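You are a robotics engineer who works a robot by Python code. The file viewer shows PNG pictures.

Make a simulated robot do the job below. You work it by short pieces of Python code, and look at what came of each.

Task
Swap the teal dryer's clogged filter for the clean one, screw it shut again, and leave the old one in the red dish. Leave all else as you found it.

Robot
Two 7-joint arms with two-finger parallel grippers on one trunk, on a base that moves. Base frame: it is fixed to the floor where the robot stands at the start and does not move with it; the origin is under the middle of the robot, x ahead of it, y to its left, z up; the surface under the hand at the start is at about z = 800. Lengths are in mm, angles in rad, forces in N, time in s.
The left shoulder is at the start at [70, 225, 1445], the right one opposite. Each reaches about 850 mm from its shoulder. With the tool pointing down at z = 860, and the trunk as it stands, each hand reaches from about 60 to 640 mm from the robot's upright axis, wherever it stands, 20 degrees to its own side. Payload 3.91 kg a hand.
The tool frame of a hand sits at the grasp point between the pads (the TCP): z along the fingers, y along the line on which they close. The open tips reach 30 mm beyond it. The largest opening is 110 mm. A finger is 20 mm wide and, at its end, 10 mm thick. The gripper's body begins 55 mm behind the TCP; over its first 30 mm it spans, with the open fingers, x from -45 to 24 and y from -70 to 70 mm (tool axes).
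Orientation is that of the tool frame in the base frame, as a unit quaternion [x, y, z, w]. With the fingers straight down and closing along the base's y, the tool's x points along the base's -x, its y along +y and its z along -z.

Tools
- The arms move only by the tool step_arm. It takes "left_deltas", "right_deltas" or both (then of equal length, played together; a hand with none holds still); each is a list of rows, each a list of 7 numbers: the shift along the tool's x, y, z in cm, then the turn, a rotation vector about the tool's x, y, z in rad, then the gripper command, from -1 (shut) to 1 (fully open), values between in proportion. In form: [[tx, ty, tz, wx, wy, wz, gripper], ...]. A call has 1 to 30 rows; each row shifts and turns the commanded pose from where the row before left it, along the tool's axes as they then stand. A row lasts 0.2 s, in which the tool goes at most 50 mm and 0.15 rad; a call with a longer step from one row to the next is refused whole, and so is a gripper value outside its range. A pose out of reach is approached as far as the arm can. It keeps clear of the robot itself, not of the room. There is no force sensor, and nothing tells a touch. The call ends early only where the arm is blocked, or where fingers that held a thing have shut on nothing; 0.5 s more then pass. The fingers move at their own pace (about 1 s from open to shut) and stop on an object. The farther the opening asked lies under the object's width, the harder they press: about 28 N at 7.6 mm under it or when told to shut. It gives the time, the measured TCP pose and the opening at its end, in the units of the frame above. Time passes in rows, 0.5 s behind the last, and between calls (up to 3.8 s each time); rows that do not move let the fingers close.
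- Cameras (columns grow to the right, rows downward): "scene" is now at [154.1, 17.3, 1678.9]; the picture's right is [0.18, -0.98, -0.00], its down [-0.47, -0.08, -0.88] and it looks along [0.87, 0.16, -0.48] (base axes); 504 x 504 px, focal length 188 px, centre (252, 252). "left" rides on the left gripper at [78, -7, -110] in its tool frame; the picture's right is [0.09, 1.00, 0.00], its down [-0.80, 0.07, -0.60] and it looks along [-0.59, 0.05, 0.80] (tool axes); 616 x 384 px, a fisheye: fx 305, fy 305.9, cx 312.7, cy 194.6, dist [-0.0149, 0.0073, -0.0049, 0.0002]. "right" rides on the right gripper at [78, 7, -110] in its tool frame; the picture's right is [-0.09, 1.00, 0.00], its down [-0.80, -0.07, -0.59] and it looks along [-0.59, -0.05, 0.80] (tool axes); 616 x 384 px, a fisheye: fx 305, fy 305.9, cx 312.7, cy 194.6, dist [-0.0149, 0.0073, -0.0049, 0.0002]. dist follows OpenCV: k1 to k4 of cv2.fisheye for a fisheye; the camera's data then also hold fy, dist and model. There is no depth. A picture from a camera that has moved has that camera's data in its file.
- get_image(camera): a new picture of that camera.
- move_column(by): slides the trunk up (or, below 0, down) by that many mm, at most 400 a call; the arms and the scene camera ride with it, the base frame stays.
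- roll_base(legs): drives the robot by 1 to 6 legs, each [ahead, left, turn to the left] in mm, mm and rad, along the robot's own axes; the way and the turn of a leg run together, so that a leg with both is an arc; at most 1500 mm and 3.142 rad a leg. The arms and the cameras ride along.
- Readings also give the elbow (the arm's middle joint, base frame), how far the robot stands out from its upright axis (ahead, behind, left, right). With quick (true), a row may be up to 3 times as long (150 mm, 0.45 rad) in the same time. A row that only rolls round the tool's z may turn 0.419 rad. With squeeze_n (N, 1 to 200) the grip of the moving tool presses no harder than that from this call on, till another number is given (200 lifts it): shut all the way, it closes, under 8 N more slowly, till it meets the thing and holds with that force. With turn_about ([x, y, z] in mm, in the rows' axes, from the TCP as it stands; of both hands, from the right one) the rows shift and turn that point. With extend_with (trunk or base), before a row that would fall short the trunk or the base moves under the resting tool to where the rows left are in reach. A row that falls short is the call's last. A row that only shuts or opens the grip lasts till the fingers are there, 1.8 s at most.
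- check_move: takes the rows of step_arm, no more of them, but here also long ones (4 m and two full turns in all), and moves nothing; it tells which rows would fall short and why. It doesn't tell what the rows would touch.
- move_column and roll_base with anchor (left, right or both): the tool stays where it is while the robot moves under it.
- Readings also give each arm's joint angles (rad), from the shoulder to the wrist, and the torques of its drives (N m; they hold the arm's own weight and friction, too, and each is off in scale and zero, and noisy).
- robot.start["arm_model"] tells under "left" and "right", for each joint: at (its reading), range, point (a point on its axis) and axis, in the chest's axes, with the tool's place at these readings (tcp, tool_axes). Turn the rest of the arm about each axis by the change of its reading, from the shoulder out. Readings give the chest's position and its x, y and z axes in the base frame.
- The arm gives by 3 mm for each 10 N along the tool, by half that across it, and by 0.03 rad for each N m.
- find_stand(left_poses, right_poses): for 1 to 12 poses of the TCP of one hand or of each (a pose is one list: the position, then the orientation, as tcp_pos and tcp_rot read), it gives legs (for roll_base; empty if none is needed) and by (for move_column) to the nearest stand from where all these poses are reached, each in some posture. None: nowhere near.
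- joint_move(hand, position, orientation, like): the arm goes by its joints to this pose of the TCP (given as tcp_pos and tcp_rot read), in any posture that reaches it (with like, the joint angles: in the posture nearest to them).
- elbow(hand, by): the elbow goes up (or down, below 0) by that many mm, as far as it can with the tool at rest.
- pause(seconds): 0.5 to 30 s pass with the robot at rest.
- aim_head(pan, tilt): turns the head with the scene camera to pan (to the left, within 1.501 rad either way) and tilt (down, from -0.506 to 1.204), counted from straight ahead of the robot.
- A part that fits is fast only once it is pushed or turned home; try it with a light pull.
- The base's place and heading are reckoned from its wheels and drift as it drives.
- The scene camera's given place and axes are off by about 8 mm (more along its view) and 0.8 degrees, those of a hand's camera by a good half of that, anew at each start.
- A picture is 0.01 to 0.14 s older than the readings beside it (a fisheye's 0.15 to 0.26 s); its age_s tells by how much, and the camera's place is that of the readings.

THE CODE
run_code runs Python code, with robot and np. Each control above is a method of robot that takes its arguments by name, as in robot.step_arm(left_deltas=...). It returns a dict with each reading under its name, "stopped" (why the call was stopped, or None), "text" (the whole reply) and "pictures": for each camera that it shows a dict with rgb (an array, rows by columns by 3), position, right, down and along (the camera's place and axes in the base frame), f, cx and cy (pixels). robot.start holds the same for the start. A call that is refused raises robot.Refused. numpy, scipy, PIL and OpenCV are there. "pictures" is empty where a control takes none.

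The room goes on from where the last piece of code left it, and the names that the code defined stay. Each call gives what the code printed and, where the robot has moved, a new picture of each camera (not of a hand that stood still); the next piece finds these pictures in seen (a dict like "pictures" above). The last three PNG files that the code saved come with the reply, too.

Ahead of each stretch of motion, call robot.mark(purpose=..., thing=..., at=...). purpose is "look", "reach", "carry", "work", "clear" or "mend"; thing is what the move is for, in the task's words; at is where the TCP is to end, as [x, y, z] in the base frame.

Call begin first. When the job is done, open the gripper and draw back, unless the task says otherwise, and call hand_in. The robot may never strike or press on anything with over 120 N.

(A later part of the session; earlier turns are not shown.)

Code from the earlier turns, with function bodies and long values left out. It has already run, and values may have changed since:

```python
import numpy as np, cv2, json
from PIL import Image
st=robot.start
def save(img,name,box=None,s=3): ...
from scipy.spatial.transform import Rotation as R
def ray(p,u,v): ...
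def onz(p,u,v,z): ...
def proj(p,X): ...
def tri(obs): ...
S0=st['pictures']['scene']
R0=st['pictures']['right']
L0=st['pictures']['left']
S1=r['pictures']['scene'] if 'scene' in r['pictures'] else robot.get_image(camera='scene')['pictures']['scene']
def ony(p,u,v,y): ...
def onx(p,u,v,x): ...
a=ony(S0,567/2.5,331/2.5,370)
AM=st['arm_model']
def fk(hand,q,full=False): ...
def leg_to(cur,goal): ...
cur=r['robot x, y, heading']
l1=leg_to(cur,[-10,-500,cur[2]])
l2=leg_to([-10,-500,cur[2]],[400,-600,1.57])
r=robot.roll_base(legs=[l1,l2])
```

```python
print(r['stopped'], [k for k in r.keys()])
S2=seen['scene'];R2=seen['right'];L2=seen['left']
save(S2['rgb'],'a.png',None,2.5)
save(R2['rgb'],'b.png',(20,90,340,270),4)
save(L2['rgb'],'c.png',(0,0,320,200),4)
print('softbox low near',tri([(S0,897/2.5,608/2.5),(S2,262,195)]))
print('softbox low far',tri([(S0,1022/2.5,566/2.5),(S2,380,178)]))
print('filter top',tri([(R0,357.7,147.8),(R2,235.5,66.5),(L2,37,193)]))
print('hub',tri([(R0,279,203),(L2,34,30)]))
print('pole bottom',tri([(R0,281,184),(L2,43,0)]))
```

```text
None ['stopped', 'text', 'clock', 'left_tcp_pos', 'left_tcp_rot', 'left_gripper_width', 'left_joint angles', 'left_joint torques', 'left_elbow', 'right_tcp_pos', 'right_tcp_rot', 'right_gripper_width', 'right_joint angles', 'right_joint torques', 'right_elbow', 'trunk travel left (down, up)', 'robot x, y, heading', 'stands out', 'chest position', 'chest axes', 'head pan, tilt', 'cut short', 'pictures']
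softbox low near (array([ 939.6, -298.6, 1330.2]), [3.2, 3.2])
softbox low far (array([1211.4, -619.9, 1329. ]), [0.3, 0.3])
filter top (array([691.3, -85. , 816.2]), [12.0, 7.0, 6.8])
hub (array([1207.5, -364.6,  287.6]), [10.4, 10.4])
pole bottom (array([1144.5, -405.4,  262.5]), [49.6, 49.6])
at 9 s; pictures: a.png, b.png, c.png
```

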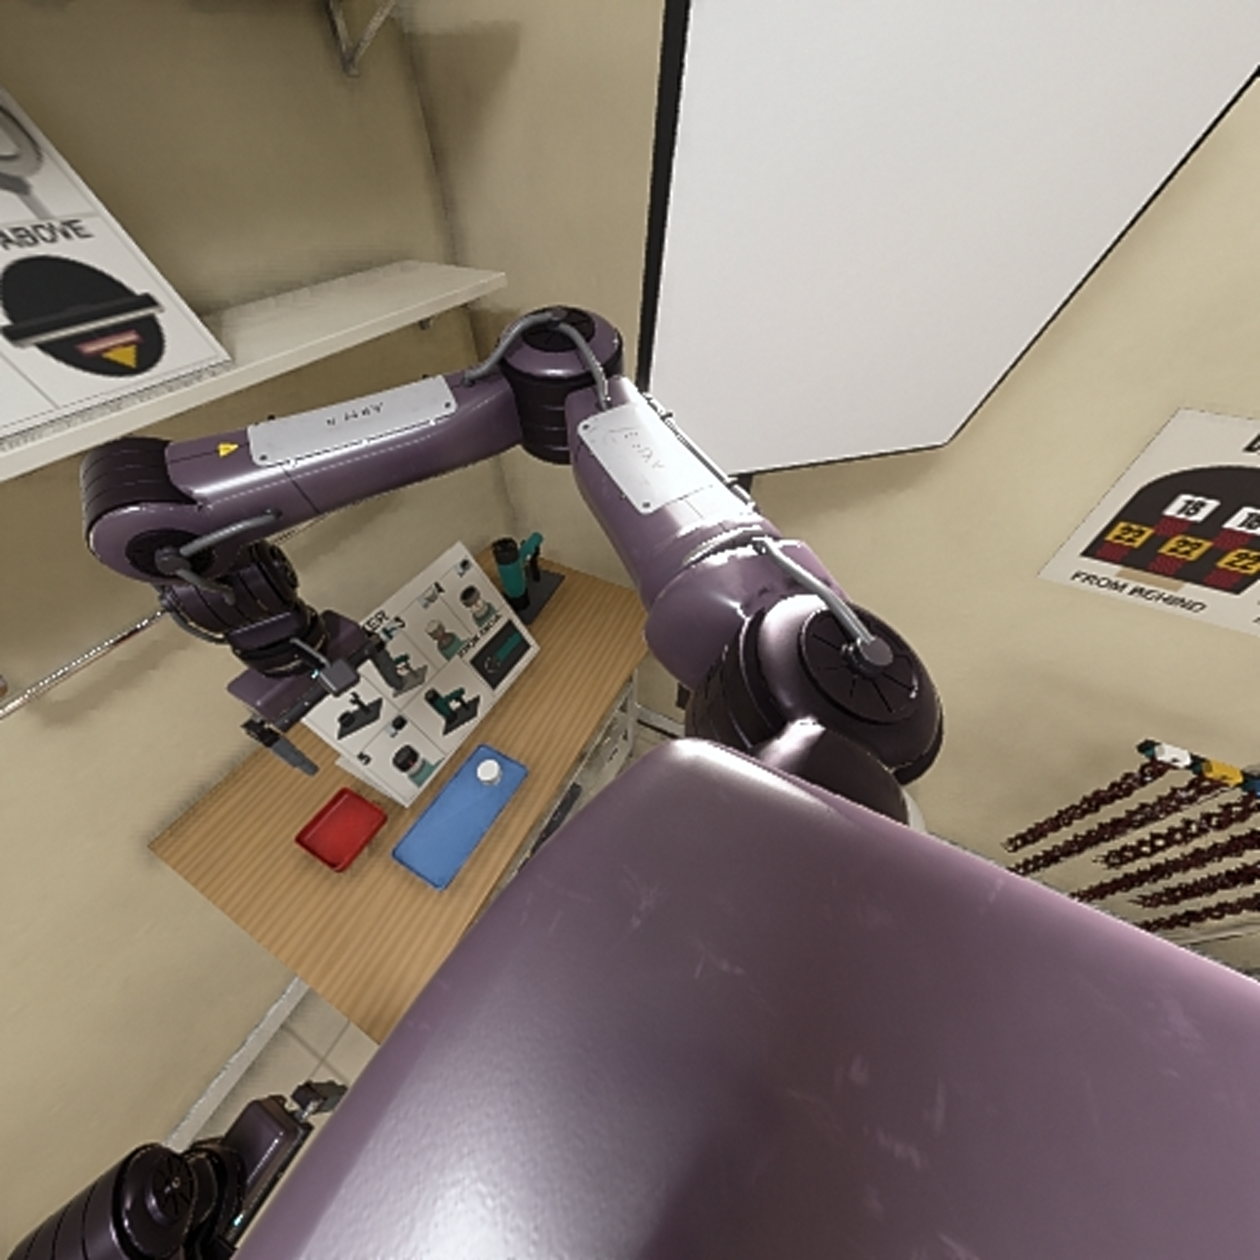

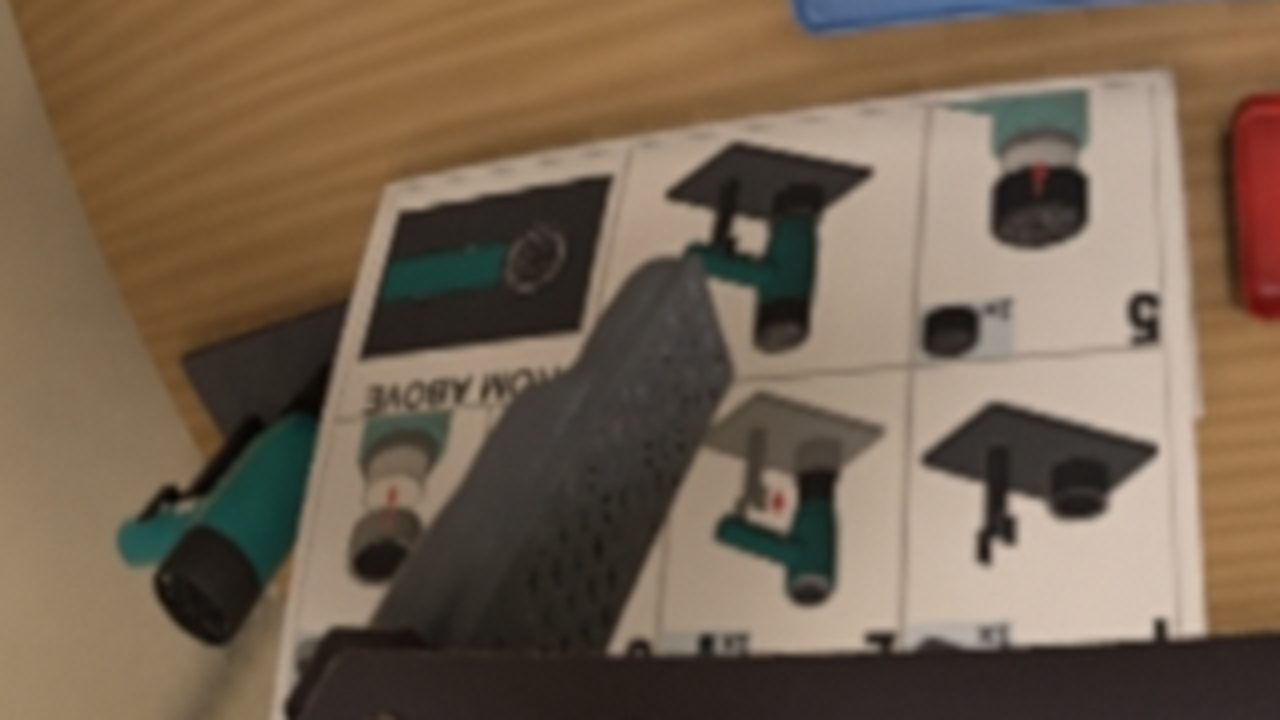

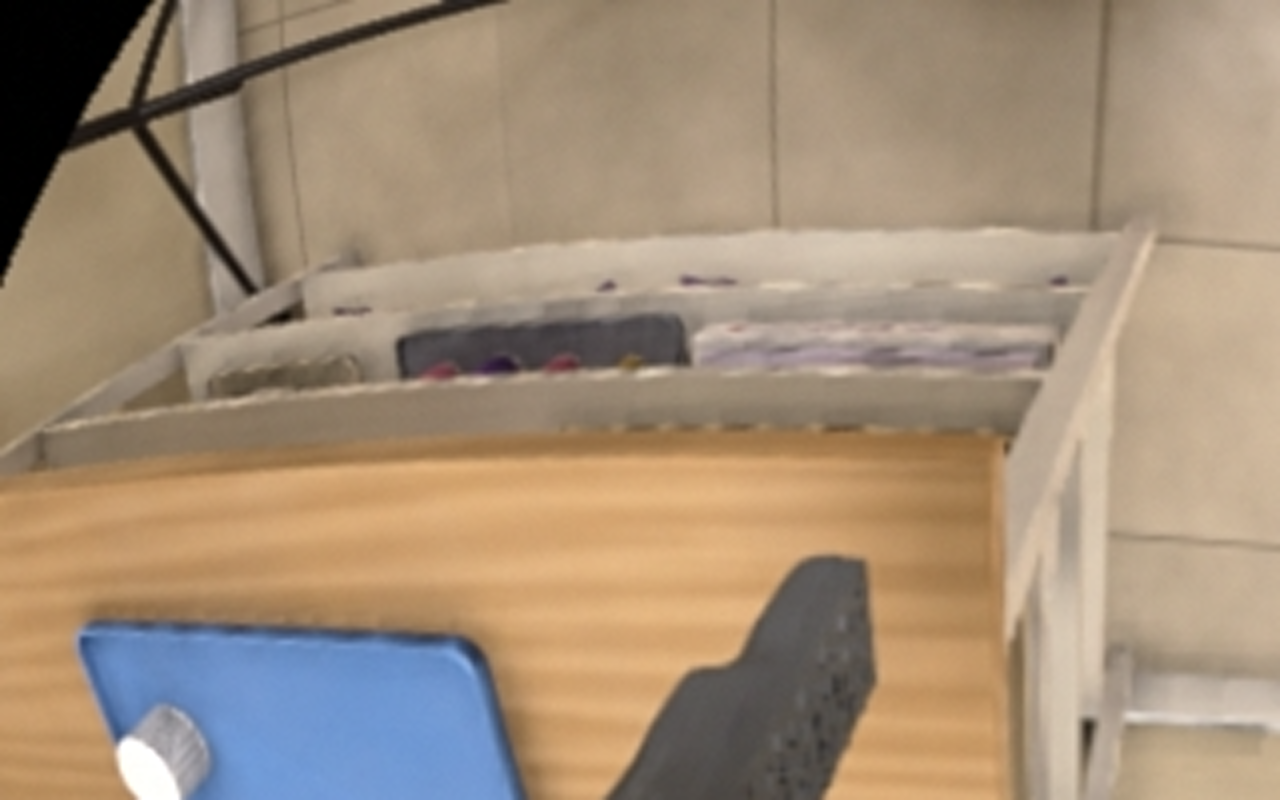

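```python
save(S2['rgb'],'a.png',(160,195,250,285),12)
print('cap top',tri([(S2,505/2.5,543/2.5),(R2,20+190/4,90+605/4)]))
print('cap top',tri([(S2,505/2.5,543/2.5),(R2,20+190/4,90+605/4),(S0,170+466/5,250+150/5)]))
print('handle end',tri([(S2,538/2.5,538/2.5),(R2,20+130/4,90+540/4)]))
print('plate corner',onz(S2,565/2.5,575/2.5,805),onz(R2,20+183/4,90+357/4,805))
print('card bl',onz(S2,406/2.5,806/2.5,800),onz(R2,313,107.5,800),onz(L2,110,235,800))
print('card br',onz(S2,540/2.5,648/2.5,800),onz(R2,116.5,136,800))
print('card tr',onz(S2,460/2.5,541/2.5,1065))
print('table near-left corner',onz(L2,251,109,800), 'far right front',onz(R2,20,77,800),'edge',onz(L2,0,121,800),onz(L2,120,110,800))
print('table leg foot',onz(L2,286,56,0),onz(L2,85,65,0))
print('dish',onz(R2,358,140,810),onz(S2,341/2.5,829/2.5,810))
print('filter top',tri([(R2,235.5,66.5),(L2,37,193),(S2,488/2.5,769/2.5)]))
print('tray',[onz(R2,u,v,810) for u,v in [(210,35),(353,20),(355,86),(219,99)]])
print('ctrl box',tri([(R0,270,248),(R2,62,8)]))
print('shelf corner',tri([(S0,668/2.5,490/2.5),(S2,506/2.5,273/2.5)]))
# rectify card
def rectify(p,P0,ex,ey,w,h,s):
    U,V=np.meshgrid(np.arange(int(w*s))/s,np.arange(int(h*s))/s)
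    X=np.array(P0)+U[...,None]*np.array(ex)+V[...,None]*np.array(ey)
    uv=proj(p,X.reshape(-1,3)).reshape(U.shape+(2,)).astype(np.float32)
    return cv2.remap(p['rgb'],uv[...,0],uv[...,1],cv2.INTER_CUBIC)
ey=np.array([0,-145,-270.]);ey/=np.linalg.norm(ey)
a=rectify(S1,[540,150,1085],[1,0,0],ey,480,340,2);b=rectify(S2,[540,160,1085],[1,0,0],ey,480,340,2)
Image.fromarray(np.vstack([a,b])).save('b.png')
a=rectify(R2,[540,160,1085],[1,0,0],ey,480,340,2);b=rectify(L2,[540,160,1085],[1,0,0],ey,480,340,2)
Image.fromarray(np.vstack([a,b])).save('c.png')
```

```text
cap top (array([1097.7,  128.5,  988.7]), [9.2, 9.2])
cap top (array([1083. ,  119. ,  993.7]), [8.3, 12.9, 10.5])
handle end (array([1206.7,  124.7,  931.5]), [12.1, 12.1])
plate corner [1226.5   64.8  805. ] [1237.5   89.5  805. ]
card bl [577.2   4.9 800. ] [573.2  20.3 800. ] [557.4  11.9 800. ]
card br [991.1  -9.8 800. ] [1001.7   10.8  800. ]
card tr [ 985.1  128.  1065. ]
table near-left corner [ 293.4 -206.4  800. ] far right front [1261.7 -213.4  800. ] edge [ 747.6 -212.4  800. ] [ 461.9 -207.9  800. ]
table leg foot [ 314.2 -116.7    0. ] [1207.2 -134.7    0. ]
dish [495.5  89.3 810. ] [496.7  70.7 810. ]
filter top (array([697. , -79.1, 806.9]), [2.4, 5.3, 7.5])
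tray [array([ 729.7, -141.7,  810. ]), array([ 491.9, -133. ,  810. ]), array([496.2, -16.7, 810. ]), array([738.6, -23.4, 810. ])]
ctrl box (array([1779.6, -526.7,   15.8]), [19.3, 19.3])
shelf corner (array([1264. ,  130.2, 1443.8]), [2.3, 2.3])
at 9 s; pictures: a.png, b.png, c.png
```

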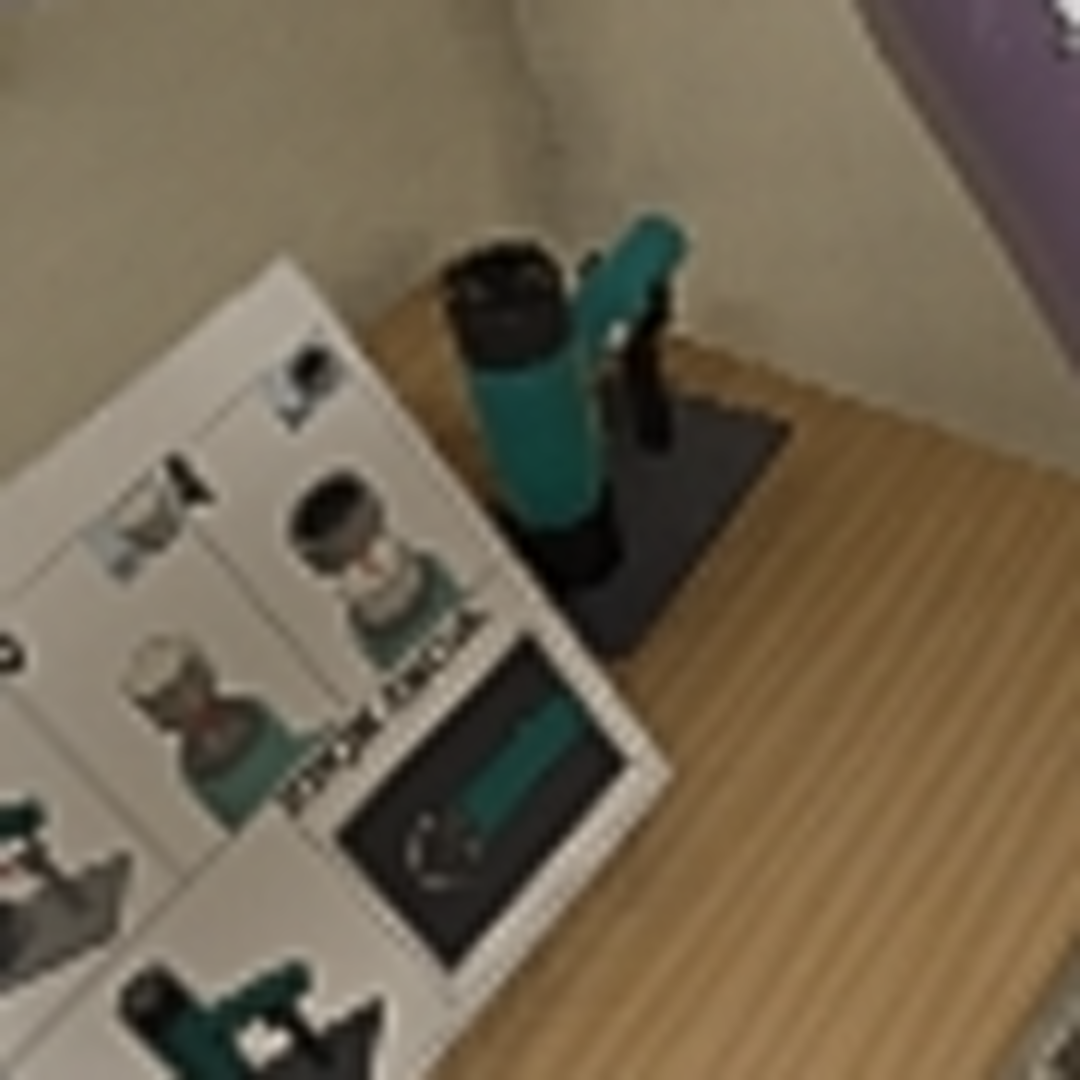

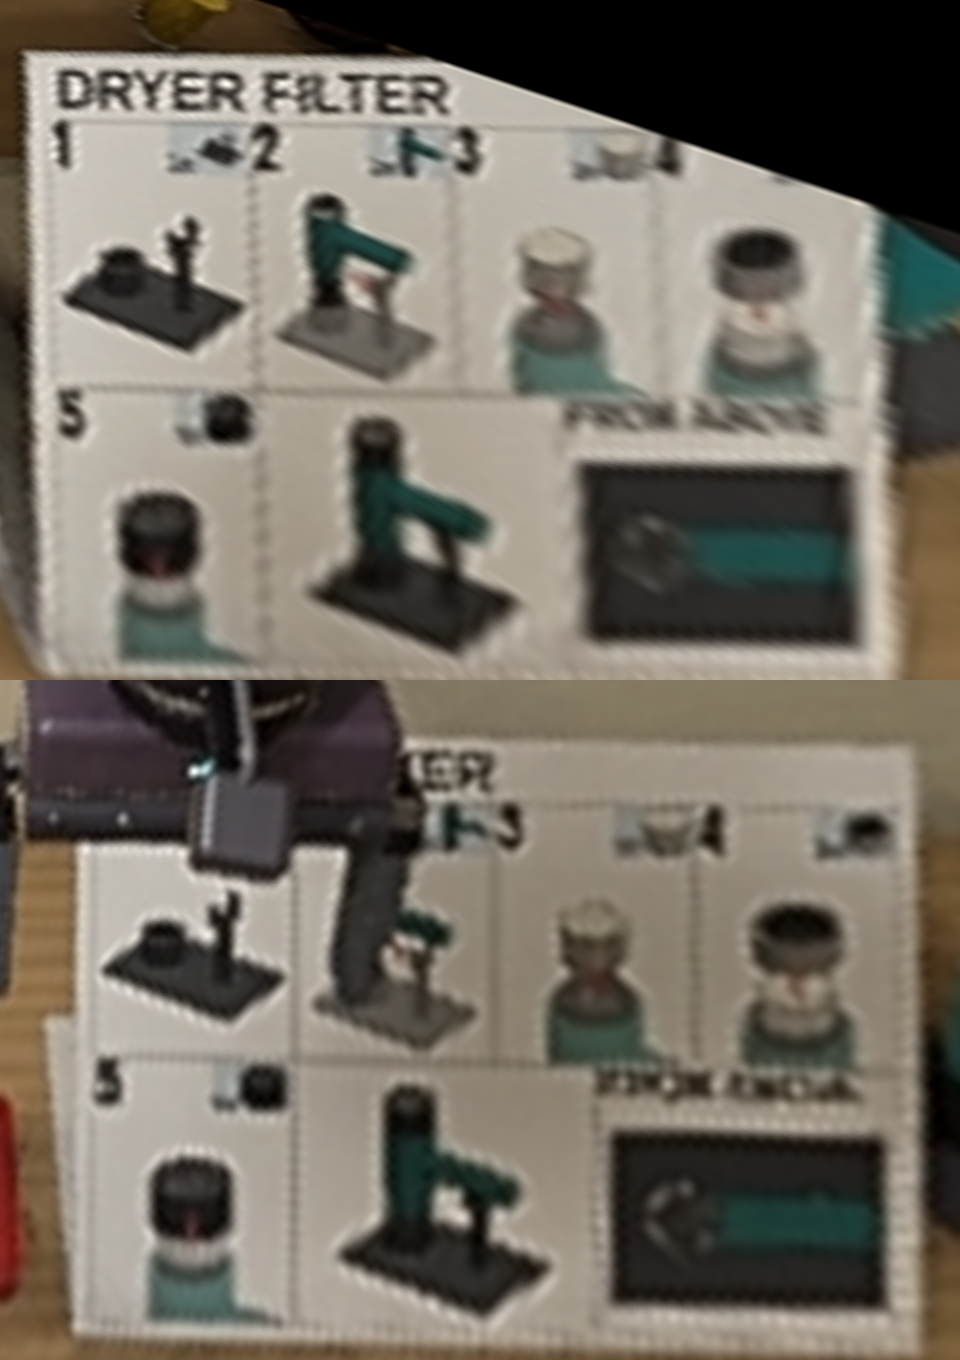

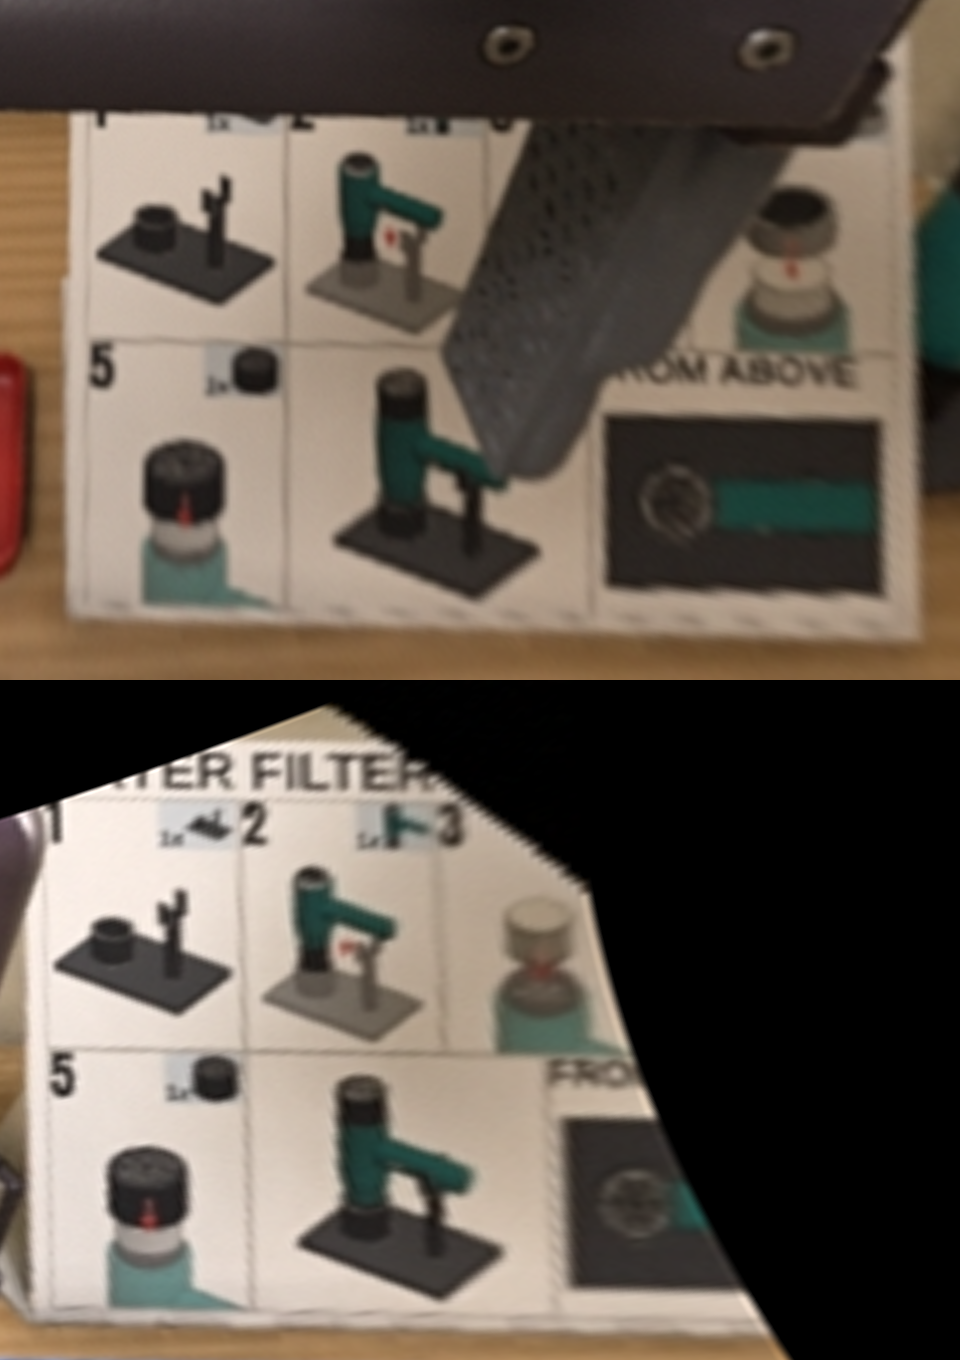

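```python
from scipy.optimize import least_squares
def Rz(a): return R.from_euler('z',a).as_matrix()
def Rdown(psi_deg):
    a=np.radians(psi_deg); x=np.array([np.cos(a),np.sin(a),0]); z=np.array([0,0,-1.]); return np.stack([x,np.cross(z,x),z],1)
rng_=np.array(AM['right']['range'])
def ik(P,Rm,base,zc,q0,w=0.5):
    Pc=Rz(-base[2])@(np.array(P,float)-[base[0],base[1],zc])-[4,0,0]; Rc=Rz(-base[2])@Rm
    def f(q):
        t,a=fk('right',q)
        return np.r_[t-Pc,300*R.from_matrix(a@Rc.T).as_rotvec(),w*(q-q0)[:6]]
    s=least_squares(f,np.clip(q0,rng_[:,0]+.01,rng_[:,1]-.01),bounds=(rng_[:,0],rng_[:,1]))
    return s.x,np.linalg.norm(s.fun[:6])
np.set_printoptions(precision=2,suppress=True)
B=[520,-495,np.radians(112)]
for sgn in (1,-1):
    print(sgn,ik([1090,125,995],Rdown(227),B,1320,np.array([0.5,0.8,0.5,0.8,0,sgn*1.6,0])))
```

```text
1 (array([-1.15,  2.12, -0.42,  0.79,  0.09,  0.99, -3.  ]), np.float64(1.0862555040798705))
-1 (array([ 0.56,  0.77,  0.82,  0.78,  0.07, -1.71,  0.  ]), np.float64(0.0004202320560147951))
at 9 s; pictures: none, as the robot has not moved
```

```python
for hd in (105,112,120):
  B=[520,-495,np.radians(hd)]
  for zc in (1290,1330):
    print('heading',hd,'zc',zc)
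    for n,P,psi in [('cap',[1095,130,980],227),('above',[1095,130,1070],227),('above2',[1095,130,1110],227),('park1',[950,-110,830],218),('park2',[830,-110,830],235),('filter',[692,-88,840],267),('dish',[495,80,850],295),('transit',[700,-100,960],267),('transit2',[1030,-60,1070],220)]:
        q,e=ik(P,Rdown(psi),B,zc,np.array([0.3,0.4,0.5,1.2,0,-1.6,0]))
        t,a,pts=fk('right',q,True)
        print('  ',n,q,round(e,1),'elbow',(Rz(B[2])@pts[3]+[B[0],B[1],zc]).round())
Bn=r['robot x, y, heading']
q1,e=ik([693,-262,1080],Rdown(255),Bn,1443,np.array([-0.2,0.2,0.3,2.2,0,-1.9,0]));print(q1,e)
q0=np.array(r['right_joint angles'])
for s in np.linspace(0,1,11):
    t,a,pts=fk('right',q0+(q1-q0)*s,True)
    T=lambda x:(Rz(Bn[2])@x+[Bn[0],Bn[1],1443]).round()
    print(T(t),a[:,2],'elbow',T(pts[3]),'wrist',T(pts[5]))
```

```text
heading 105 zc 1290
   cap [ 0.78  0.73  0.59  0.66  0.01 -1.68  0.1 ] 0.0 elbow [ 880. -161. 1150.]
   above [ 0.87  0.78  0.53  0.78  0.01 -1.87  0.1 ] 0.0 elbow [ 886. -153. 1172.]
   above2 [ 0.95  0.81  0.48  0.78 -0.   -1.94  0.11] 0.0 elbow [ 890. -148. 1189.]
   park1 [-0.08 -0.07  0.93  1.81  0.16 -1.71  0.07] 0.0 elbow [ 718. -387.  990.]
   park2 [-0.27 -0.18  0.61  2.01  0.09 -1.68  0.15] 0.0 elbow [ 695. -447. 1000.]
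   filter [-0.32 -0.06  0.17  2.03 -0.03 -1.71  0.16] 0.0 elbow [ 725. -450. 1000.]
   dish [ 0.42 -0.08 -0.15  1.24 -0.14 -1.67  0.13] 0.0 elbow [ 657. -246. 1026.]
   transit [-0.29 -0.06  0.18  2.33 -0.   -2.01  0.12] 12.4 elbow [ 724. -441.  998.]
   transit2 [ 0.18  0.3   1.02  1.84 -0.   -2.01  0.09] 76.5 elbow [ 806. -288. 1015.]
heading 105 zc 1330
   cap [ 0.78  0.73  0.59  0.55  0.   -1.57  0.1 ] 0.0 elbow [ 880. -161. 1190.]
   above [ 0.82  0.75  0.56  0.74  0.01 -1.8   0.1 ] 0.0 elbow [ 882. -158. 1199.]
   above2 [ 0.87  0.78  0.53  0.78  0.01 -1.87  0.1 ] 0.0 elbow [ 886. -153. 1212.]
   park1 [-0.07 -0.09  0.95  1.7   0.13 -1.6   0.08] 0.0 elbow [ 713. -384. 1030.]
   park2 [-0.27 -0.2   0.62  1.9   0.06 -1.57  0.16] 0.0 elbow [ 691. -445. 1040.]
   filter [-0.32 -0.06  0.17  1.92 -0.06 -1.6   0.19] 0.0 elbow [ 725. -451. 1040.]
   dish [ 0.42 -0.08 -0.17  1.12 -0.1  -1.55  0.12] 0.0 elbow [ 658. -244. 1066.]
   transit [-0.31 -0.04  0.17  2.25  0.04 -1.94  0.1 ] 0.0 elbow [ 731. -445. 1039.]
   transit2 [ 0.16  0.28  1.03  1.81  0.   -2.01  0.09] 50.9 elbow [ 800. -294. 1052.]
heading 112 zc 1290
   cap [ 0.61  0.81  0.79  0.75  0.05 -1.72  0.02] 0.0 elbow [ 868. -150. 1137.]
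   above [ 0.7   0.87  0.72  0.85  0.05 -1.91  0.02] 0.0 elbow [ 876. -141. 1161.]
   above2 [ 0.77  0.91  0.66  0.85  0.04 -1.97  0.03] 0.0 elbow [ 881. -136. 1178.]
   park1 [-0.08 -0.09  1.12  1.83  0.22 -1.71 -0.05] 0.0 elbow [ 700. -368.  990.]
   park2 [-0.27 -0.26  0.79  2.04  0.15 -1.67  0.02] 0.0 elbow [ 669. -434. 1004.]
   filter [-0.39 -0.13  0.31  2.1   0.02 -1.69  0.08] 0.0 elbow [ 709. -451. 1007.]
   dish [ 0.32 -0.03 -0.03  1.37 -0.12 -1.7   0.11] 0.0 elbow [ 652. -247. 1013.]
   transit [-0.35 -0.13  0.35  2.4  -0.   -2.01  0.06] 8.2 elbow [ 704. -441. 1004.]
   transit2 [ 0.11  0.31  1.22  1.86  0.   -2.01  0.02] 77.5 elbow [ 792. -273. 1014.]
heading 112 zc 1330
   cap [ 0.6   0.8   0.81  0.65  0.03 -1.61  0.03] 0.0 elbow [ 867. -151. 1175.]
   above [ 0.65  0.84  0.76  0.82  0.06 -1.83  0.02] 0.0 elbow [ 872. -146. 1188.]
   above2 [ 0.7   0.87  0.72  0.85  0.05 -1.91  0.02] 0.0 elbow [ 876. -141. 1201.]
   park1 [-0.06 -0.11  1.15  1.72  0.19 -1.6  -0.04] 0.0 elbow [ 693. -363. 1030.]
   park2 [-0.25 -0.28  0.81  1.93  0.12 -1.56  0.03] 0.0 elbow [ 663. -431. 1044.]
   filter [-0.39 -0.14  0.32  1.99 -0.02 -1.58  0.1 ] 0.0 elbow [ 707. -452. 1047.]
   dish [ 0.32 -0.02 -0.05  1.27 -0.11 -1.59  0.1 ] 0.0 elbow [ 655. -247. 1052.]
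   transit [-0.39 -0.11  0.32  2.32  0.08 -1.92  0.03] 0.0 elbow [ 716. -449. 1047.]
   transit2 [ 0.1   0.29  1.22  1.82  0.   -2.01  0.02] 51.8 elbow [ 786. -278. 1051.]
heading 120 zc 1290
   cap [ 0.4   0.89  1.05  0.78  0.11 -1.73 -0.08] 0.0 elbow [ 854. -136. 1133.]
   above [ 0.46  0.97  0.98  0.87  0.11 -1.92 -0.08] 0.0 elbow [ 864. -128. 1157.]
   above2 [ 0.52  1.02  0.93  0.88  0.1  -1.99 -0.07] 0.0 elbow [ 870. -123. 1174.]
   park1 [-0.07 -0.1   1.34  1.82  0.28 -1.71 -0.18] 0.0 elbow [ 680. -344.  990.]
   park2 [-0.23 -0.34  1.02  2.06  0.23 -1.67 -0.15] 0.0 elbow [ 637. -415. 1007.]
   filter [-0.44 -0.24  0.49  2.16  0.07 -1.66 -0.04] 0.0 elbow [ 681. -451. 1017.]
   dish [ 0.22  0.01  0.11  1.51 -0.08 -1.73  0.05] 0.0 elbow [ 645. -250. 1002.]
   transit [-0.38 -0.25  0.57  2.46 -0.   -2.01 -0.04] 3.0 elbow [ 671. -438. 1012.]
   transit2 [ 0.04  0.34  1.44  1.85  0.   -2.01 -0.05] 76.8 elbow [ 778. -254. 1015.]
heading 120 zc 1330
   cap [ 0.4   0.88  1.06  0.69  0.09 -1.63 -0.07] 0.0 elbow [ 852. -137. 1170.]
   above [ 0.43  0.93  1.01  0.84  0.12 -1.84 -0.09] 0.0 elbow [ 859. -133. 1184.]
   above2 [ 0.46  0.97  0.98  0.87  0.11 -1.92 -0.08] 0.0 elbow [ 864. -128. 1197.]
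   park1 [-0.03 -0.11  1.37  1.71  0.24 -1.6  -0.18] 0.0 elbow [ 672. -337. 1030.]
   park2 [-0.19 -0.35  1.05  1.95  0.2  -1.55 -0.15] 0.0 elbow [ 629. -408. 1046.]
   filter [-0.43 -0.26  0.51  2.04  0.04 -1.55 -0.03] 0.0 elbow [ 676. -450. 1057.]
   dish [ 0.21  0.02  0.11  1.41 -0.09 -1.62  0.06] 0.0 elbow [ 647. -251. 1041.]
   transit [-0.45 -0.22  0.51  2.38  0.12 -1.89 -0.08] 0.0 elbow [ 688. -451. 1057.]
   transit2 [ 0.04  0.31  1.44  1.81  0.   -2.01 -0.05] 51.2 elbow [ 771. -259. 1052.]
[-0.3  -0.04  0.23  2.26  0.08 -1.96 -0.07] 0.0002603476364924973
[ 564. -101. 1216.] [ 0.01  0.   -1.  ] elbow [ 784. -286. 1505.] wrist [ 565. -102. 1406.]
[ 461.  -94. 1196.] [ 0.15  0.2  -0.97] elbow [ 766. -268. 1457.] wrist [ 499. -123. 1380.]
[ 363.  -98. 1208.] [ 0.27  0.44 -0.86] elbow [ 748. -260. 1403.] wrist [ 446. -150. 1371.]
[ 294.  -99. 1248.] [ 0.38  0.63 -0.67] elbow [ 730. -266. 1348.] wrist [ 412. -175. 1376.]
[ 269.  -87. 1299.] [ 0.53  0.7  -0.48] elbow [ 712. -284. 1295.] wrist [ 400. -190. 1390.]
[ 295.  -59. 1335.] [ 0.69  0.63 -0.36] elbow [ 694. -315. 1245.] wrist [ 411. -193. 1403.]
[ 363.  -31. 1335.] [ 0.82  0.44 -0.37] elbow [ 676. -357. 1203.] wrist [ 444. -188. 1406.]
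[ 458.  -25. 1292.] [ 0.83  0.21 -0.52] elbow [ 658. -409. 1170.] wrist [ 495. -182. 1391.]
[ 556.  -60. 1217.] [ 0.67  0.03 -0.74] elbow [ 640. -468. 1150.] wrist [ 558. -187. 1358.]
[ 638. -145. 1137.] [ 0.36 -0.05 -0.93] elbow [ 622. -531. 1143.] wrist [ 627. -213. 1314.]
[ 693. -266. 1080.] [-0.  0. -1.] elbow [ 604. -594. 1151.] wrist [ 693. -266. 1270.]
at 9 s; pictures: none, as the robot has not moved
```

```python
def quat(Rm): return [float(x) for x in R.from_matrix(Rm).as_quat()]
robot.mark(purpose="reach",thing="teal dryer's cap",at=[680,-250,1080])
try:
    r=robot.joint_move(hand='right',position=[680,-250,1080],orientation=quat(Rdown(258)),like=[float(x) for x in q1])
    print(r['text'])
except robot.Refused as e: print('refused',e)
```

```text
refused it found no way there; nothing moved
at 9 s; pictures: scene
```

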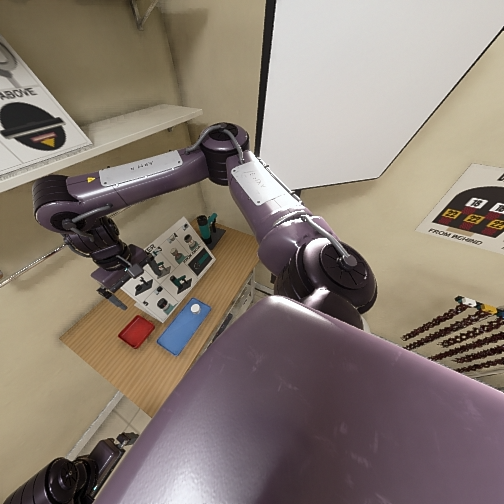

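```python
def T(x,Bs=None,zc=1443):
    Bs=Bn if Bs is None else Bs
    return Rz(Bs[2])@(x+[3,0,0])+[Bs[0],Bs[1],zc]
def dev(qa,qb):
    P=np.array([fk('right',qa+(qb-qa)*s)[0] for s in np.linspace(0,1,11)])
    d=P[-1]-P[0];L=np.linalg.norm(d);d/=L
    s=np.clip((P-P[0])@d,0,L)
    return np.linalg.norm(P-P[0]-s[:,None]*d,axis=1).max(), min(P[0,2],P[-1,2])-P[:,2].min()
res=[]
sh=T(np.array([65.4,-224.4,0]))
for x in (620,700,780):
  for y in (-220,-140,-60):
    for z in (1000,1080,1160):
      for tilt in (0,20,40):
        phi=np.degrees(np.arctan2(y-sh[1],x-sh[0]))
        Rm=Rdown(phi+180)@R.from_euler('y',-tilt,degrees=True).as_matrix()
        q,e=ik([x,y,z],Rm,Bn,1443,np.array([0.2,0.4,0.0,1.7,0,-1.4,0]))
        if e<1:
            d=dev(q0,q);res.append((d[0],x,y,z,tilt,q,d[1]))
res.sort(key=lambda a:a[0])
for a in res[:40]: print(round(a[0]),a[1:5],a[5],round(a[6]),T(fk('right',a[5],True)[2][3]).round())
```

```text
237 (780, -60, 1000, 40) [-0.1   0.32  0.11  1.67 -0.17 -0.91  0.52] 0 [ 709. -534. 1159.]
242 (780, -140, 1000, 40) [-0.39  0.35  0.14  1.9  -0.1  -0.9   0.6 ] 0 [ 716. -612. 1176.]
247 (700, -60, 1000, 40) [-0.13  0.31 -0.03  1.74 -0.14 -0.92  0.48] 0 [ 702. -540. 1157.]
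247 (700, -140, 1000, 40) [-0.4   0.4  -0.04  1.97 -0.04 -0.89  0.56] 0 [ 726. -615. 1181.]
261 (620, -140, 1000, 40) [-0.37  0.41 -0.21  1.99 -0.02 -0.89  0.47] 0 [ 726. -605. 1178.]
262 (620, -60, 1000, 40) [-0.11  0.28 -0.17  1.77 -0.11 -0.92  0.4 ] 0 [ 691. -536. 1154.]
272 (780, -220, 1000, 40) [-0.66  0.31  0.17  2.08  0.07 -0.85  0.57] 0 [ 703. -683. 1206.]
274 (620, -140, 1080, 40) [-0.37  0.3  -0.05  2.2  -0.22 -1.1   0.49] 0 [ 700. -608. 1169.]
278 (700, -220, 1000, 40) [-0.69  0.39 -0.02  2.14  0.15 -0.81  0.48] 0 [ 723. -687. 1217.]
280 (700, -140, 1080, 40) [-0.38  0.2   0.15  2.17 -0.23 -1.11  0.47] 0 [ 674. -614. 1164.]
283 (620, -220, 1080, 40) [-0.69  0.47 -0.09  2.4   0.01 -0.99  0.47] 0 [ 743. -681. 1224.]
284 (620, -220, 1080, 0) [-0.19  0.07 -0.06  2.17  0.14 -1.98 -0.06] 0 [ 632. -558. 1146.]
284 (700, -60, 1080, 40) [-0.09  0.14  0.12  1.93 -0.21 -1.15  0.33] 0 [ 658. -531. 1146.]
284 (780, -60, 1080, 40) [-0.05  0.14  0.28  1.86 -0.21 -1.15  0.32] 0 [ 660. -518. 1147.]
285 (620, -220, 1000, 40) [-0.65  0.46 -0.21  2.17  0.15 -0.79  0.39] 0 [ 739. -674. 1217.]
285 (620, -140, 1000, 0) [ 0.01  0.01 -0.02  1.74  0.06 -1.75 -0.04] 0 [ 616. -498. 1144.]
286 (620, -60, 1080, 40) [-0.09  0.16 -0.05  1.96 -0.21 -1.15  0.33] 0 [ 659. -531. 1147.]
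286 (620, -140, 1080, 0) [ 0.08  0.04 -0.05  1.9   0.11 -1.98 -0.06] 0 [ 624. -479. 1146.]
287 (620, -220, 1000, 0) [-0.26  0.03 -0.03  2.    0.1  -1.74 -0.06] 0 [ 618. -579. 1148.]
289 (700, -140, 1080, 0) [ 0.1   0.07  0.14  1.86  0.15 -1.98 -0.09] 0 [ 639. -474. 1148.]
289 (700, -140, 1000, 0) [ 0.04  0.03  0.17  1.7   0.11 -1.75 -0.07] 0 [ 625. -490. 1145.]
291 (780, -140, 1080, 40) [-0.31  0.1   0.34  2.1  -0.22 -1.13  0.39] 0 [ 648. -595. 1154.]
292 (700, -220, 1080, 0) [-0.16  0.05  0.18  2.13  0.2  -1.99 -0.09] 0 [ 631. -551. 1145.]
293 (700, -220, 1080, 40) [-0.72  0.29  0.13  2.37 -0.04 -1.01  0.5 ] 0 [ 699. -697. 1214.]
295 (620, -60, 1000, 0) [ 0.28 -0.   -0.01  1.43  0.02 -1.71 -0.02] 0 [ 615. -420. 1161.]
297 (620, -60, 1000, 20) [ 0.06  0.01 -0.    1.66 -0.08 -1.37  0.08] 0 [ 618. -485. 1145.]
297 (700, -220, 1000, 0) [-0.22 -0.01  0.2   1.96  0.16 -1.75 -0.1 ] 0 [ 611. -567. 1146.]
298 (780, -140, 1080, 0) [ 0.15  0.13  0.31  1.77  0.18 -1.96 -0.11] 0 [ 658. -458. 1153.]
298 (780, -140, 1000, 0) [ 0.11  0.07  0.35  1.61  0.14 -1.74 -0.1 ] 0 [ 641. -470. 1149.]
299 (780, -220, 1080, 0) [-0.08  0.07  0.39  2.02  0.23 -1.99 -0.12] 0 [ 641. -527. 1144.]
299 (700, -60, 1000, 20) [ 0.08  0.03  0.17  1.63 -0.06 -1.37  0.06] 0 [ 625. -478. 1146.]
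300 (700, -60, 1000, 0) [ 0.3   0.05  0.14  1.39  0.05 -1.7  -0.04] 0 [ 634. -414. 1164.]
302 (620, -60, 1080, 0) [ 0.33  0.01 -0.03  1.59  0.07 -1.92 -0.04] 0 [ 619. -406. 1166.]
302 (780, -220, 1080, 40) [-0.62  0.12  0.36  2.3  -0.15 -1.06  0.51] 0 [ 652. -679. 1190.]
302 (780, -60, 1000, 20) [ 0.14  0.06  0.32  1.55 -0.06 -1.36  0.06] 0 [ 639. -461. 1150.]
303 (620, -140, 1000, 20) [-0.21  0.01  0.01  1.92 -0.07 -1.37  0.07] 0 [ 616. -565. 1146.]
305 (780, -220, 1000, 0) [-0.12 -0.01  0.41  1.86  0.2  -1.76 -0.13] 0 [ 618. -538. 1143.]
306 (700, -60, 1080, 0) [ 0.35  0.08  0.12  1.55  0.1  -1.91 -0.07] 0 [ 641. -402. 1170.]
308 (700, -140, 1000, 20) [-0.17 -0.03  0.2   1.89 -0.04 -1.37  0.04] 0 [ 607. -555. 1145.]
311 (620, -140, 1160, 20) [-0.02  0.06 -0.05  2.22  0.14 -1.85 -0.06] 0 [ 630. -508. 1144.]
at 9 s; pictures: none, as the robot has not moved
```

```python
from scipy.spatial.transform import Slerp
from scipy.interpolate import PchipInterpolator
def pose(r): return np.array(r['right_tcp_pos'],float),R.from_quat(r['right_tcp_rot']).as_matrix()
def psi_of(Rm): return np.degrees(np.arctan2(Rm[1,0],Rm[0,0]))%360
def gcmd(w): return float(np.clip(w/55.-1,-1,1))
def Rof(psi,lean=(0,0)):
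    # lean: horizontal direction (deg of lean along base x,y) of the fingers
    lv=np.radians([lean[1],-lean[0],0.])
    return R.from_rotvec(lv).as_matrix()@Rdown(psi)
def state_of(P,Rm,near=270):
    z=Rm[:,2]; h=np.hypot(z[0],z[1]); ang=np.degrees(np.arctan2(h,-z[2])); lean=z[:2]/max(h,1e-9)*ang
    R0_=R.from_rotvec(np.radians([lean[1],-lean[0],0.])).as_matrix().T@Rm
    psi=psi_of(R0_); psi+=360*round((near-psi)/360)
    return np.r_[P,psi,lean]
def rows_from(states,grips):
    rows=[]
    for a,b,g in zip(states[:-1],states[1:],grips):
        Ra=Rof(a[3],a[4:6]);Rb=Rof(b[3],b[4:6])
        d=Ra.T@(b[:3]-a[:3])/10; w=R.from_matrix(Ra.T@Rb).as_rotvec()
        d[np.abs(d)<1e-7]=0; w[np.abs(w)<1e-8]=0
        rows.append([float(x) for x in np.r_[d,w]]+[gcmd(g)])
    return rows
def plan(s0,wps,v=40,w=0.13,ease=True):
    # wps: list of (x,y,z,psi,leanx,leany,grip); smooth path
    W=np.vstack([s0[:6]]+[np.array(x[:6],float) for x in wps]); G=[x[6] for x in wps]
    cost=lambda D:np.maximum(np.linalg.norm(D[:,:3],axis=1)/v,np.radians(np.linalg.norm(D[:,3:6],axis=1))/w)
    t=np.r_[0,np.cumsum(np.maximum(cost(np.diff(W,axis=0)),1e-3))]
    f=PchipInterpolator(t,W); tt=np.linspace(0,t[-1],600); X=f(tt)
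    c=np.r_[0,np.cumsum(cost(np.diff(X,axis=0))+1e-9)]
    n=int(np.ceil(c[-1]+(1 if ease and c[-1]>1 else 0)))
    wt=np.ones(n)
    if ease and n>2: wt[0]=wt[-1]=0.5
    u=np.r_[0,np.cumsum(wt)]/wt.sum()*c[-1]
    ts=np.interp(u,c,tt); S=f(ts); S[-1]=W[-1]
    gs=[G[min(np.searchsorted(t,x-1e-6)-1,len(G)-1)] for x in ts[1:]]
    return S,gs
LOG=[]
def brief(r):
    P,Rm=pose(r); s=state_of(P,Rm,CMD[3])
    print('t',r['clock'],'stopped',r['stopped'],'meas',s,'err',s-CMD,'w',r['right_gripper_width'])
    print('  q',r['right_joint angles'],'tau',r['right_joint torques'],'elbow',r['right_elbow'],'chest',r['chest position'],'base',r['robot x, y, heading'])
    ex=[k for k in r if k not in st]
    if ex: print('  ',{k:r[k] for k in ex})
def run(S,gs,extra=0,**kw):
    global r,CMD
    rows=rows_from(S,gs)+[[0,0,0,0,0,0,gcmd(gs[-1])]]*extra
    for i in range(0,len(rows),30):
        r=robot.step_arm(right_deltas=rows[i:i+30],**kw)
        if r['stopped']: break
    CMD=S[-1].copy(); brief(r); LOG.append((CMD.copy(),r)); return r
def go(wps,v=40,w=0.13,extra=0,check=True,**kw):
    S,gs=plan(CMD,wps,v,w)
    return run(S,gs,extra,**kw)
def chk(wps,v=40,w=0.13):
    S,gs=plan(CMD,wps,v,w); print(len(gs),'rows:',robot.check_move(right_deltas=rows_from(S,gs)[:30])['text'])
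CMD=state_of(*pose(r)); print(CMD)
wp=[(660,-265,1020,262,2,15,110)]
chk(wp)
```

```text
[ 564.3   -95.   1214.    268.87   -0.33   -0.16]
8 rows: every row is in reach
at 9 s; pictures: scene
```

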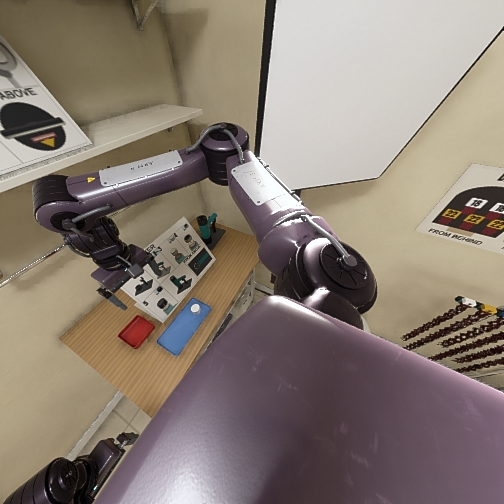

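```python
robot.mark(purpose="reach",thing="teal dryer's cap",at=[600,-190,930])
r=robot.move_column(by=-113)
CMD=state_of(*pose(r)); brief(r)
go([(600,-190,930,269,0,15,110)])
```

```text
t 11.3 stopped None meas [ 563.    -95.1  1102.    268.87   -0.24   -0.08] err [0. 0. 0. 0. 0. 0.] w 110.0
  q [1.833, 0.649, -1.812, 1.7, -1.461, 0.195, 2.609] tau [17.16, -0.62, 7.02, -1.85, 0.02, -0.09, -0.07] elbow [782.5, -284.0, 1394.3] chest [387.9, -583.8, 1332.2] base [386.8, -585.9, 1.548]
t 13.5 stopped None meas [ 599.7  -189.    929.9   268.69    0.01   14.95] err [-0.3   1.   -0.1  -0.31  0.01 -0.05] w 110.0
  q [1.541, 0.941, -2.091, 2.091, -0.951, -0.506, 2.604] tau [12.7, 0.2, 5.98, 1.49, 0.12, -0.21, 0.01] elbow [848.0, -338.5, 1318.8] chest [388.4, -584.3, 1332.0] base [386.8, -585.9, 1.548]
   {"right joints allow a turn about the tool's z of": [0.349, -5.76]}
at 14 s; pictures: scene, right, left
```

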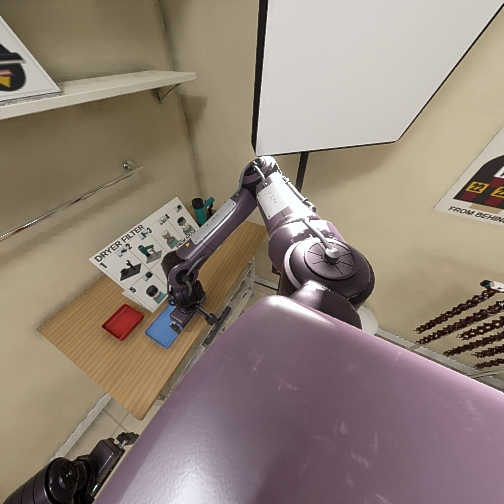

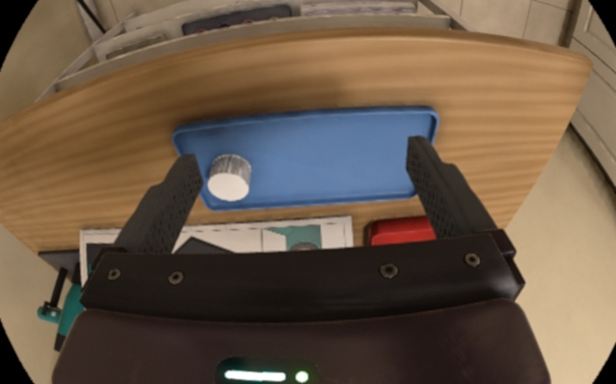

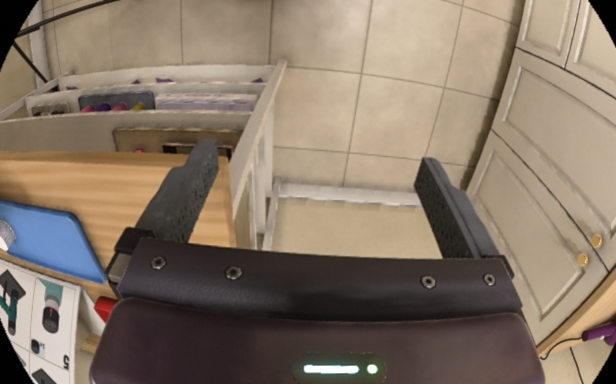

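```python
S3=seen['scene'];R3=seen['right'];L3=seen['left'];r3=r
r=robot.elbow(hand='right',by=-290)
brief(r)
```

```text
t 15.6 stopped None meas [ 600.   -189.7   929.8   268.86   -0.09   15.03] err [ 0.    0.3  -0.2  -0.14 -0.09  0.03] w 110.0
  q [0.442, 0.878, -0.763, 2.03, -1.452, -0.826, 2.316] tau [11.69, 5.02, 5.25, 4.28, 0.38, -0.23, -0.04] elbow [836.7, -424.4, 1154.9] chest [388.2, -584.1, 1332.3] base [386.8, -585.9, 1.548]
   {'right hand out of reach, approached as far as the arm can': 'row 1'}
at 16 s; pictures: scene
```

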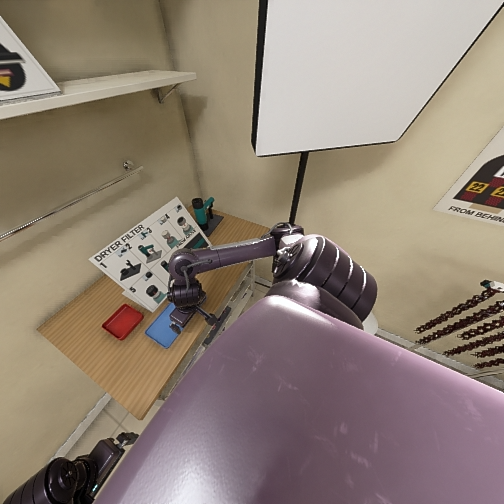

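```python
q0=np.array(r['right_joint angles']);res=[]
for x in (600,660):
  for y in (-260,-200):
    for z in (930,960):
      for tilt in (0,15,30):
        phi=np.degrees(np.arctan2(y-sh[1],x-sh[0]))
        Rm=Rdown(phi+180)@R.from_euler('y',-tilt,degrees=True).as_matrix()
        q,e=ik([x,y,z],Rm,Bn,1332,np.array([-0.3,0.1,0.1,2.1,0,-1.6,0]))
        if e<1:
            d=dev(q0,q);res.append((d[0],x,y,z,tilt,q,d[1],Rm))
res.sort(key=lambda a:a[0])
for a in res: print(round(a[0]),a[1:5],a[5],round(a[6]))
```

```text
119 (600, -260, 930, 0) [-0.38  0.02 -0.06  2.21 -0.02 -1.83  0.01] 0
125 (600, -260, 960, 0) [-0.35  0.02 -0.06  2.27 -0.02 -1.93  0.01] 0
131 (660, -260, 930, 0) [-0.36 -0.03  0.12  2.19  0.06 -1.84 -0.03] 0
135 (600, -260, 930, 15) [-0.57  0.03 -0.05  2.32 -0.03 -1.49  0.02] 0
135 (600, -200, 930, 0) [-0.16  0.   -0.05  2.03 -0.02 -1.87  0.01] 0
137 (660, -260, 960, 0) [-0.33 -0.02  0.12  2.26  0.06 -1.93 -0.03] 0
138 (600, -200, 960, 0) [-0.13 -0.   -0.05  2.09 -0.02 -1.96  0.01] 0
139 (600, -200, 930, 15) [-0.34  0.01 -0.05  2.16 -0.03 -1.56  0.02] 0
140 (600, -260, 960, 15) [-0.55  0.03 -0.05  2.39 -0.02 -1.58  0.01] 0
140 (600, -200, 960, 15) [-0.31  0.01 -0.05  2.23 -0.02 -1.65  0.01] 0
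143 (660, -260, 930, 15) [-0.55 -0.07  0.12  2.31  0.04 -1.49 -0.03] 0
146 (660, -260, 930, 30) [-0.76  0.02  0.1   2.36 -0.06 -1.09  0.18] 0
146 (660, -260, 960, 15) [-0.53 -0.06  0.12  2.38  0.06 -1.59 -0.03] 0
149 (660, -200, 930, 15) [-0.33 -0.04  0.11  2.15  0.03 -1.56 -0.02] 0
150 (660, -200, 930, 0) [-0.15 -0.    0.11  2.02  0.04 -1.87 -0.02] 0
151 (600, -200, 930, 30) [-0.52  0.06 -0.05  2.24 -0.04 -1.19  0.06] 0
151 (600, -200, 960, 30) [-0.51  0.04 -0.05  2.31 -0.05 -1.28  0.05] 0
151 (660, -200, 930, 30) [-0.51 -0.02  0.11  2.23 -0.06 -1.2   0.09] 0
156 (660, -200, 960, 15) [-0.3  -0.02  0.1   2.22  0.04 -1.66 -0.02] 0
156 (600, -260, 930, 30) [-0.76  0.1  -0.06  2.37 -0.02 -1.08  0.07] 0
158 (600, -260, 960, 30) [-0.76  0.09 -0.04  2.45 -0.06 -1.17  0.09] 0
158 (660, -200, 960, 0) [-0.12  0.    0.1   2.08  0.05 -1.96 -0.02] 0
160 (660, -260, 960, 30) [-0.75 -0.06  0.13  2.44 -0.08 -1.17  0.11] 0
163 (660, -200, 960, 30) [-0.49 -0.05  0.11  2.3  -0.03 -1.29  0.03] 0
at 16 s; pictures: none, as the robot has not moved
```

```python
a=[x for x in res if x[1:5]==(660,-260,930,0)][0]
robot.mark(purpose="reach",thing="teal dryer's cap",at=[660,-260,930])
r=robot.joint_move(hand='right',position=[660,-260,930],orientation=quat(a[7]),like=[float(x) for x in a[5]])
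CMD=state_of(*pose(r)); brief(r)
R4=robot.get_image(camera='right')['pictures']['right'];r4=r
if r['right_elbow'][2]<1080 and not r['stopped']:
    robot.mark(purpose="reach",thing="teal dryer's cap",at=[655,-90,930])
    r=robot.roll_base(legs=[leg_to(r['robot x, y, heading'],[520,-490,np.radians(110)])])
    CMD=state_of(*pose(r)); brief(r)
```

```text
Traceback (most recent call last):
  File "code17", line 4, in <module>
    r=robot.joint_move(hand='right',position=[660,-260,930],orientation=quat(a[7]),like=[float(x) for x in a[5]])
Refused: it found no way there; nothing moved
at 16 s; pictures: scene
```

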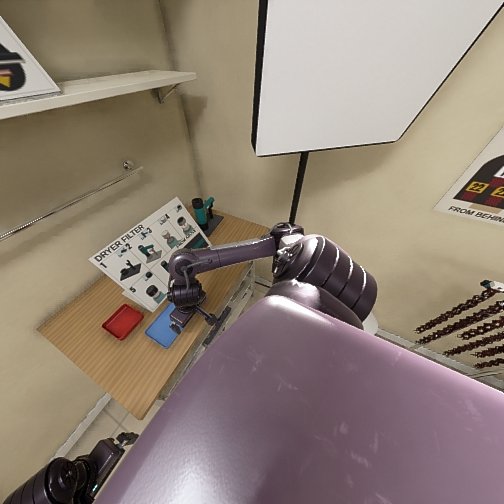

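```python
done=False
for (x,y,z,tilt,qg) in [(660,-240,940,15,[-0.3,0.3,0.1,2.1,-0.3,-1.5,0.4]),(660,-230,950,25,[-0.3,0.35,0.0,2.1,-0.3,-1.3,0.5]),(620,-210,940,15,[-0.2,0.3,-0.1,2.1,-0.3,-1.5,0.5]),(660,-200,950,30,[-0.3,0.35,0.0,2.1,-0.2,-1.2,0.5])]:
    phi=np.degrees(np.arctan2(y-sh[1],x-sh[0]))
    Rm=Rdown(phi+180)@R.from_euler('y',-tilt,degrees=True).as_matrix()
    q,e=ik([x,y,z],Rm,Bn,1332,np.array(qg))
    print((x,y,z,tilt),q,round(e,2),dev(q0,q),T(fk('right',q,True)[2][3],zc=1332))
    if e>1: continue
    robot.mark(purpose="reach",thing="teal dryer's cap",at=[x,y,z])
    try:
        r=robot.joint_move(hand='right',position=[x,y,z],orientation=quat(Rm),like=[float(v) for v in q]); done=True
        CMD=state_of(*pose(r)); brief(r); break
    except robot.Refused as ex: print('refused',ex)
```

```text
(660, -240, 940, 15) [-0.46 -0.11  0.19  2.28 -0.18 -1.55  0.11] 0.0 (np.float64(144.03016487543238), np.float64(0.0)) [ 580.45 -635.21 1055.59]
t 18.6 stopped None meas [ 658.2  -240.3   939.8   260.84    2.48   14.64] err [0. 0. 0. 0. 0. 0.] w 110.0
  q [-0.461, -0.115, 0.192, 2.29, -0.206, -1.553, 0.124] tau [3.18, 0.84, -0.99, 8.68, 0.02, 0.17, 0.04] elbow [578.9, -635.3, 1054.7] chest [386.9, -585.4, 1331.8] base [386.8, -585.9, 1.548]
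at 19 s; pictures: scene, right
```

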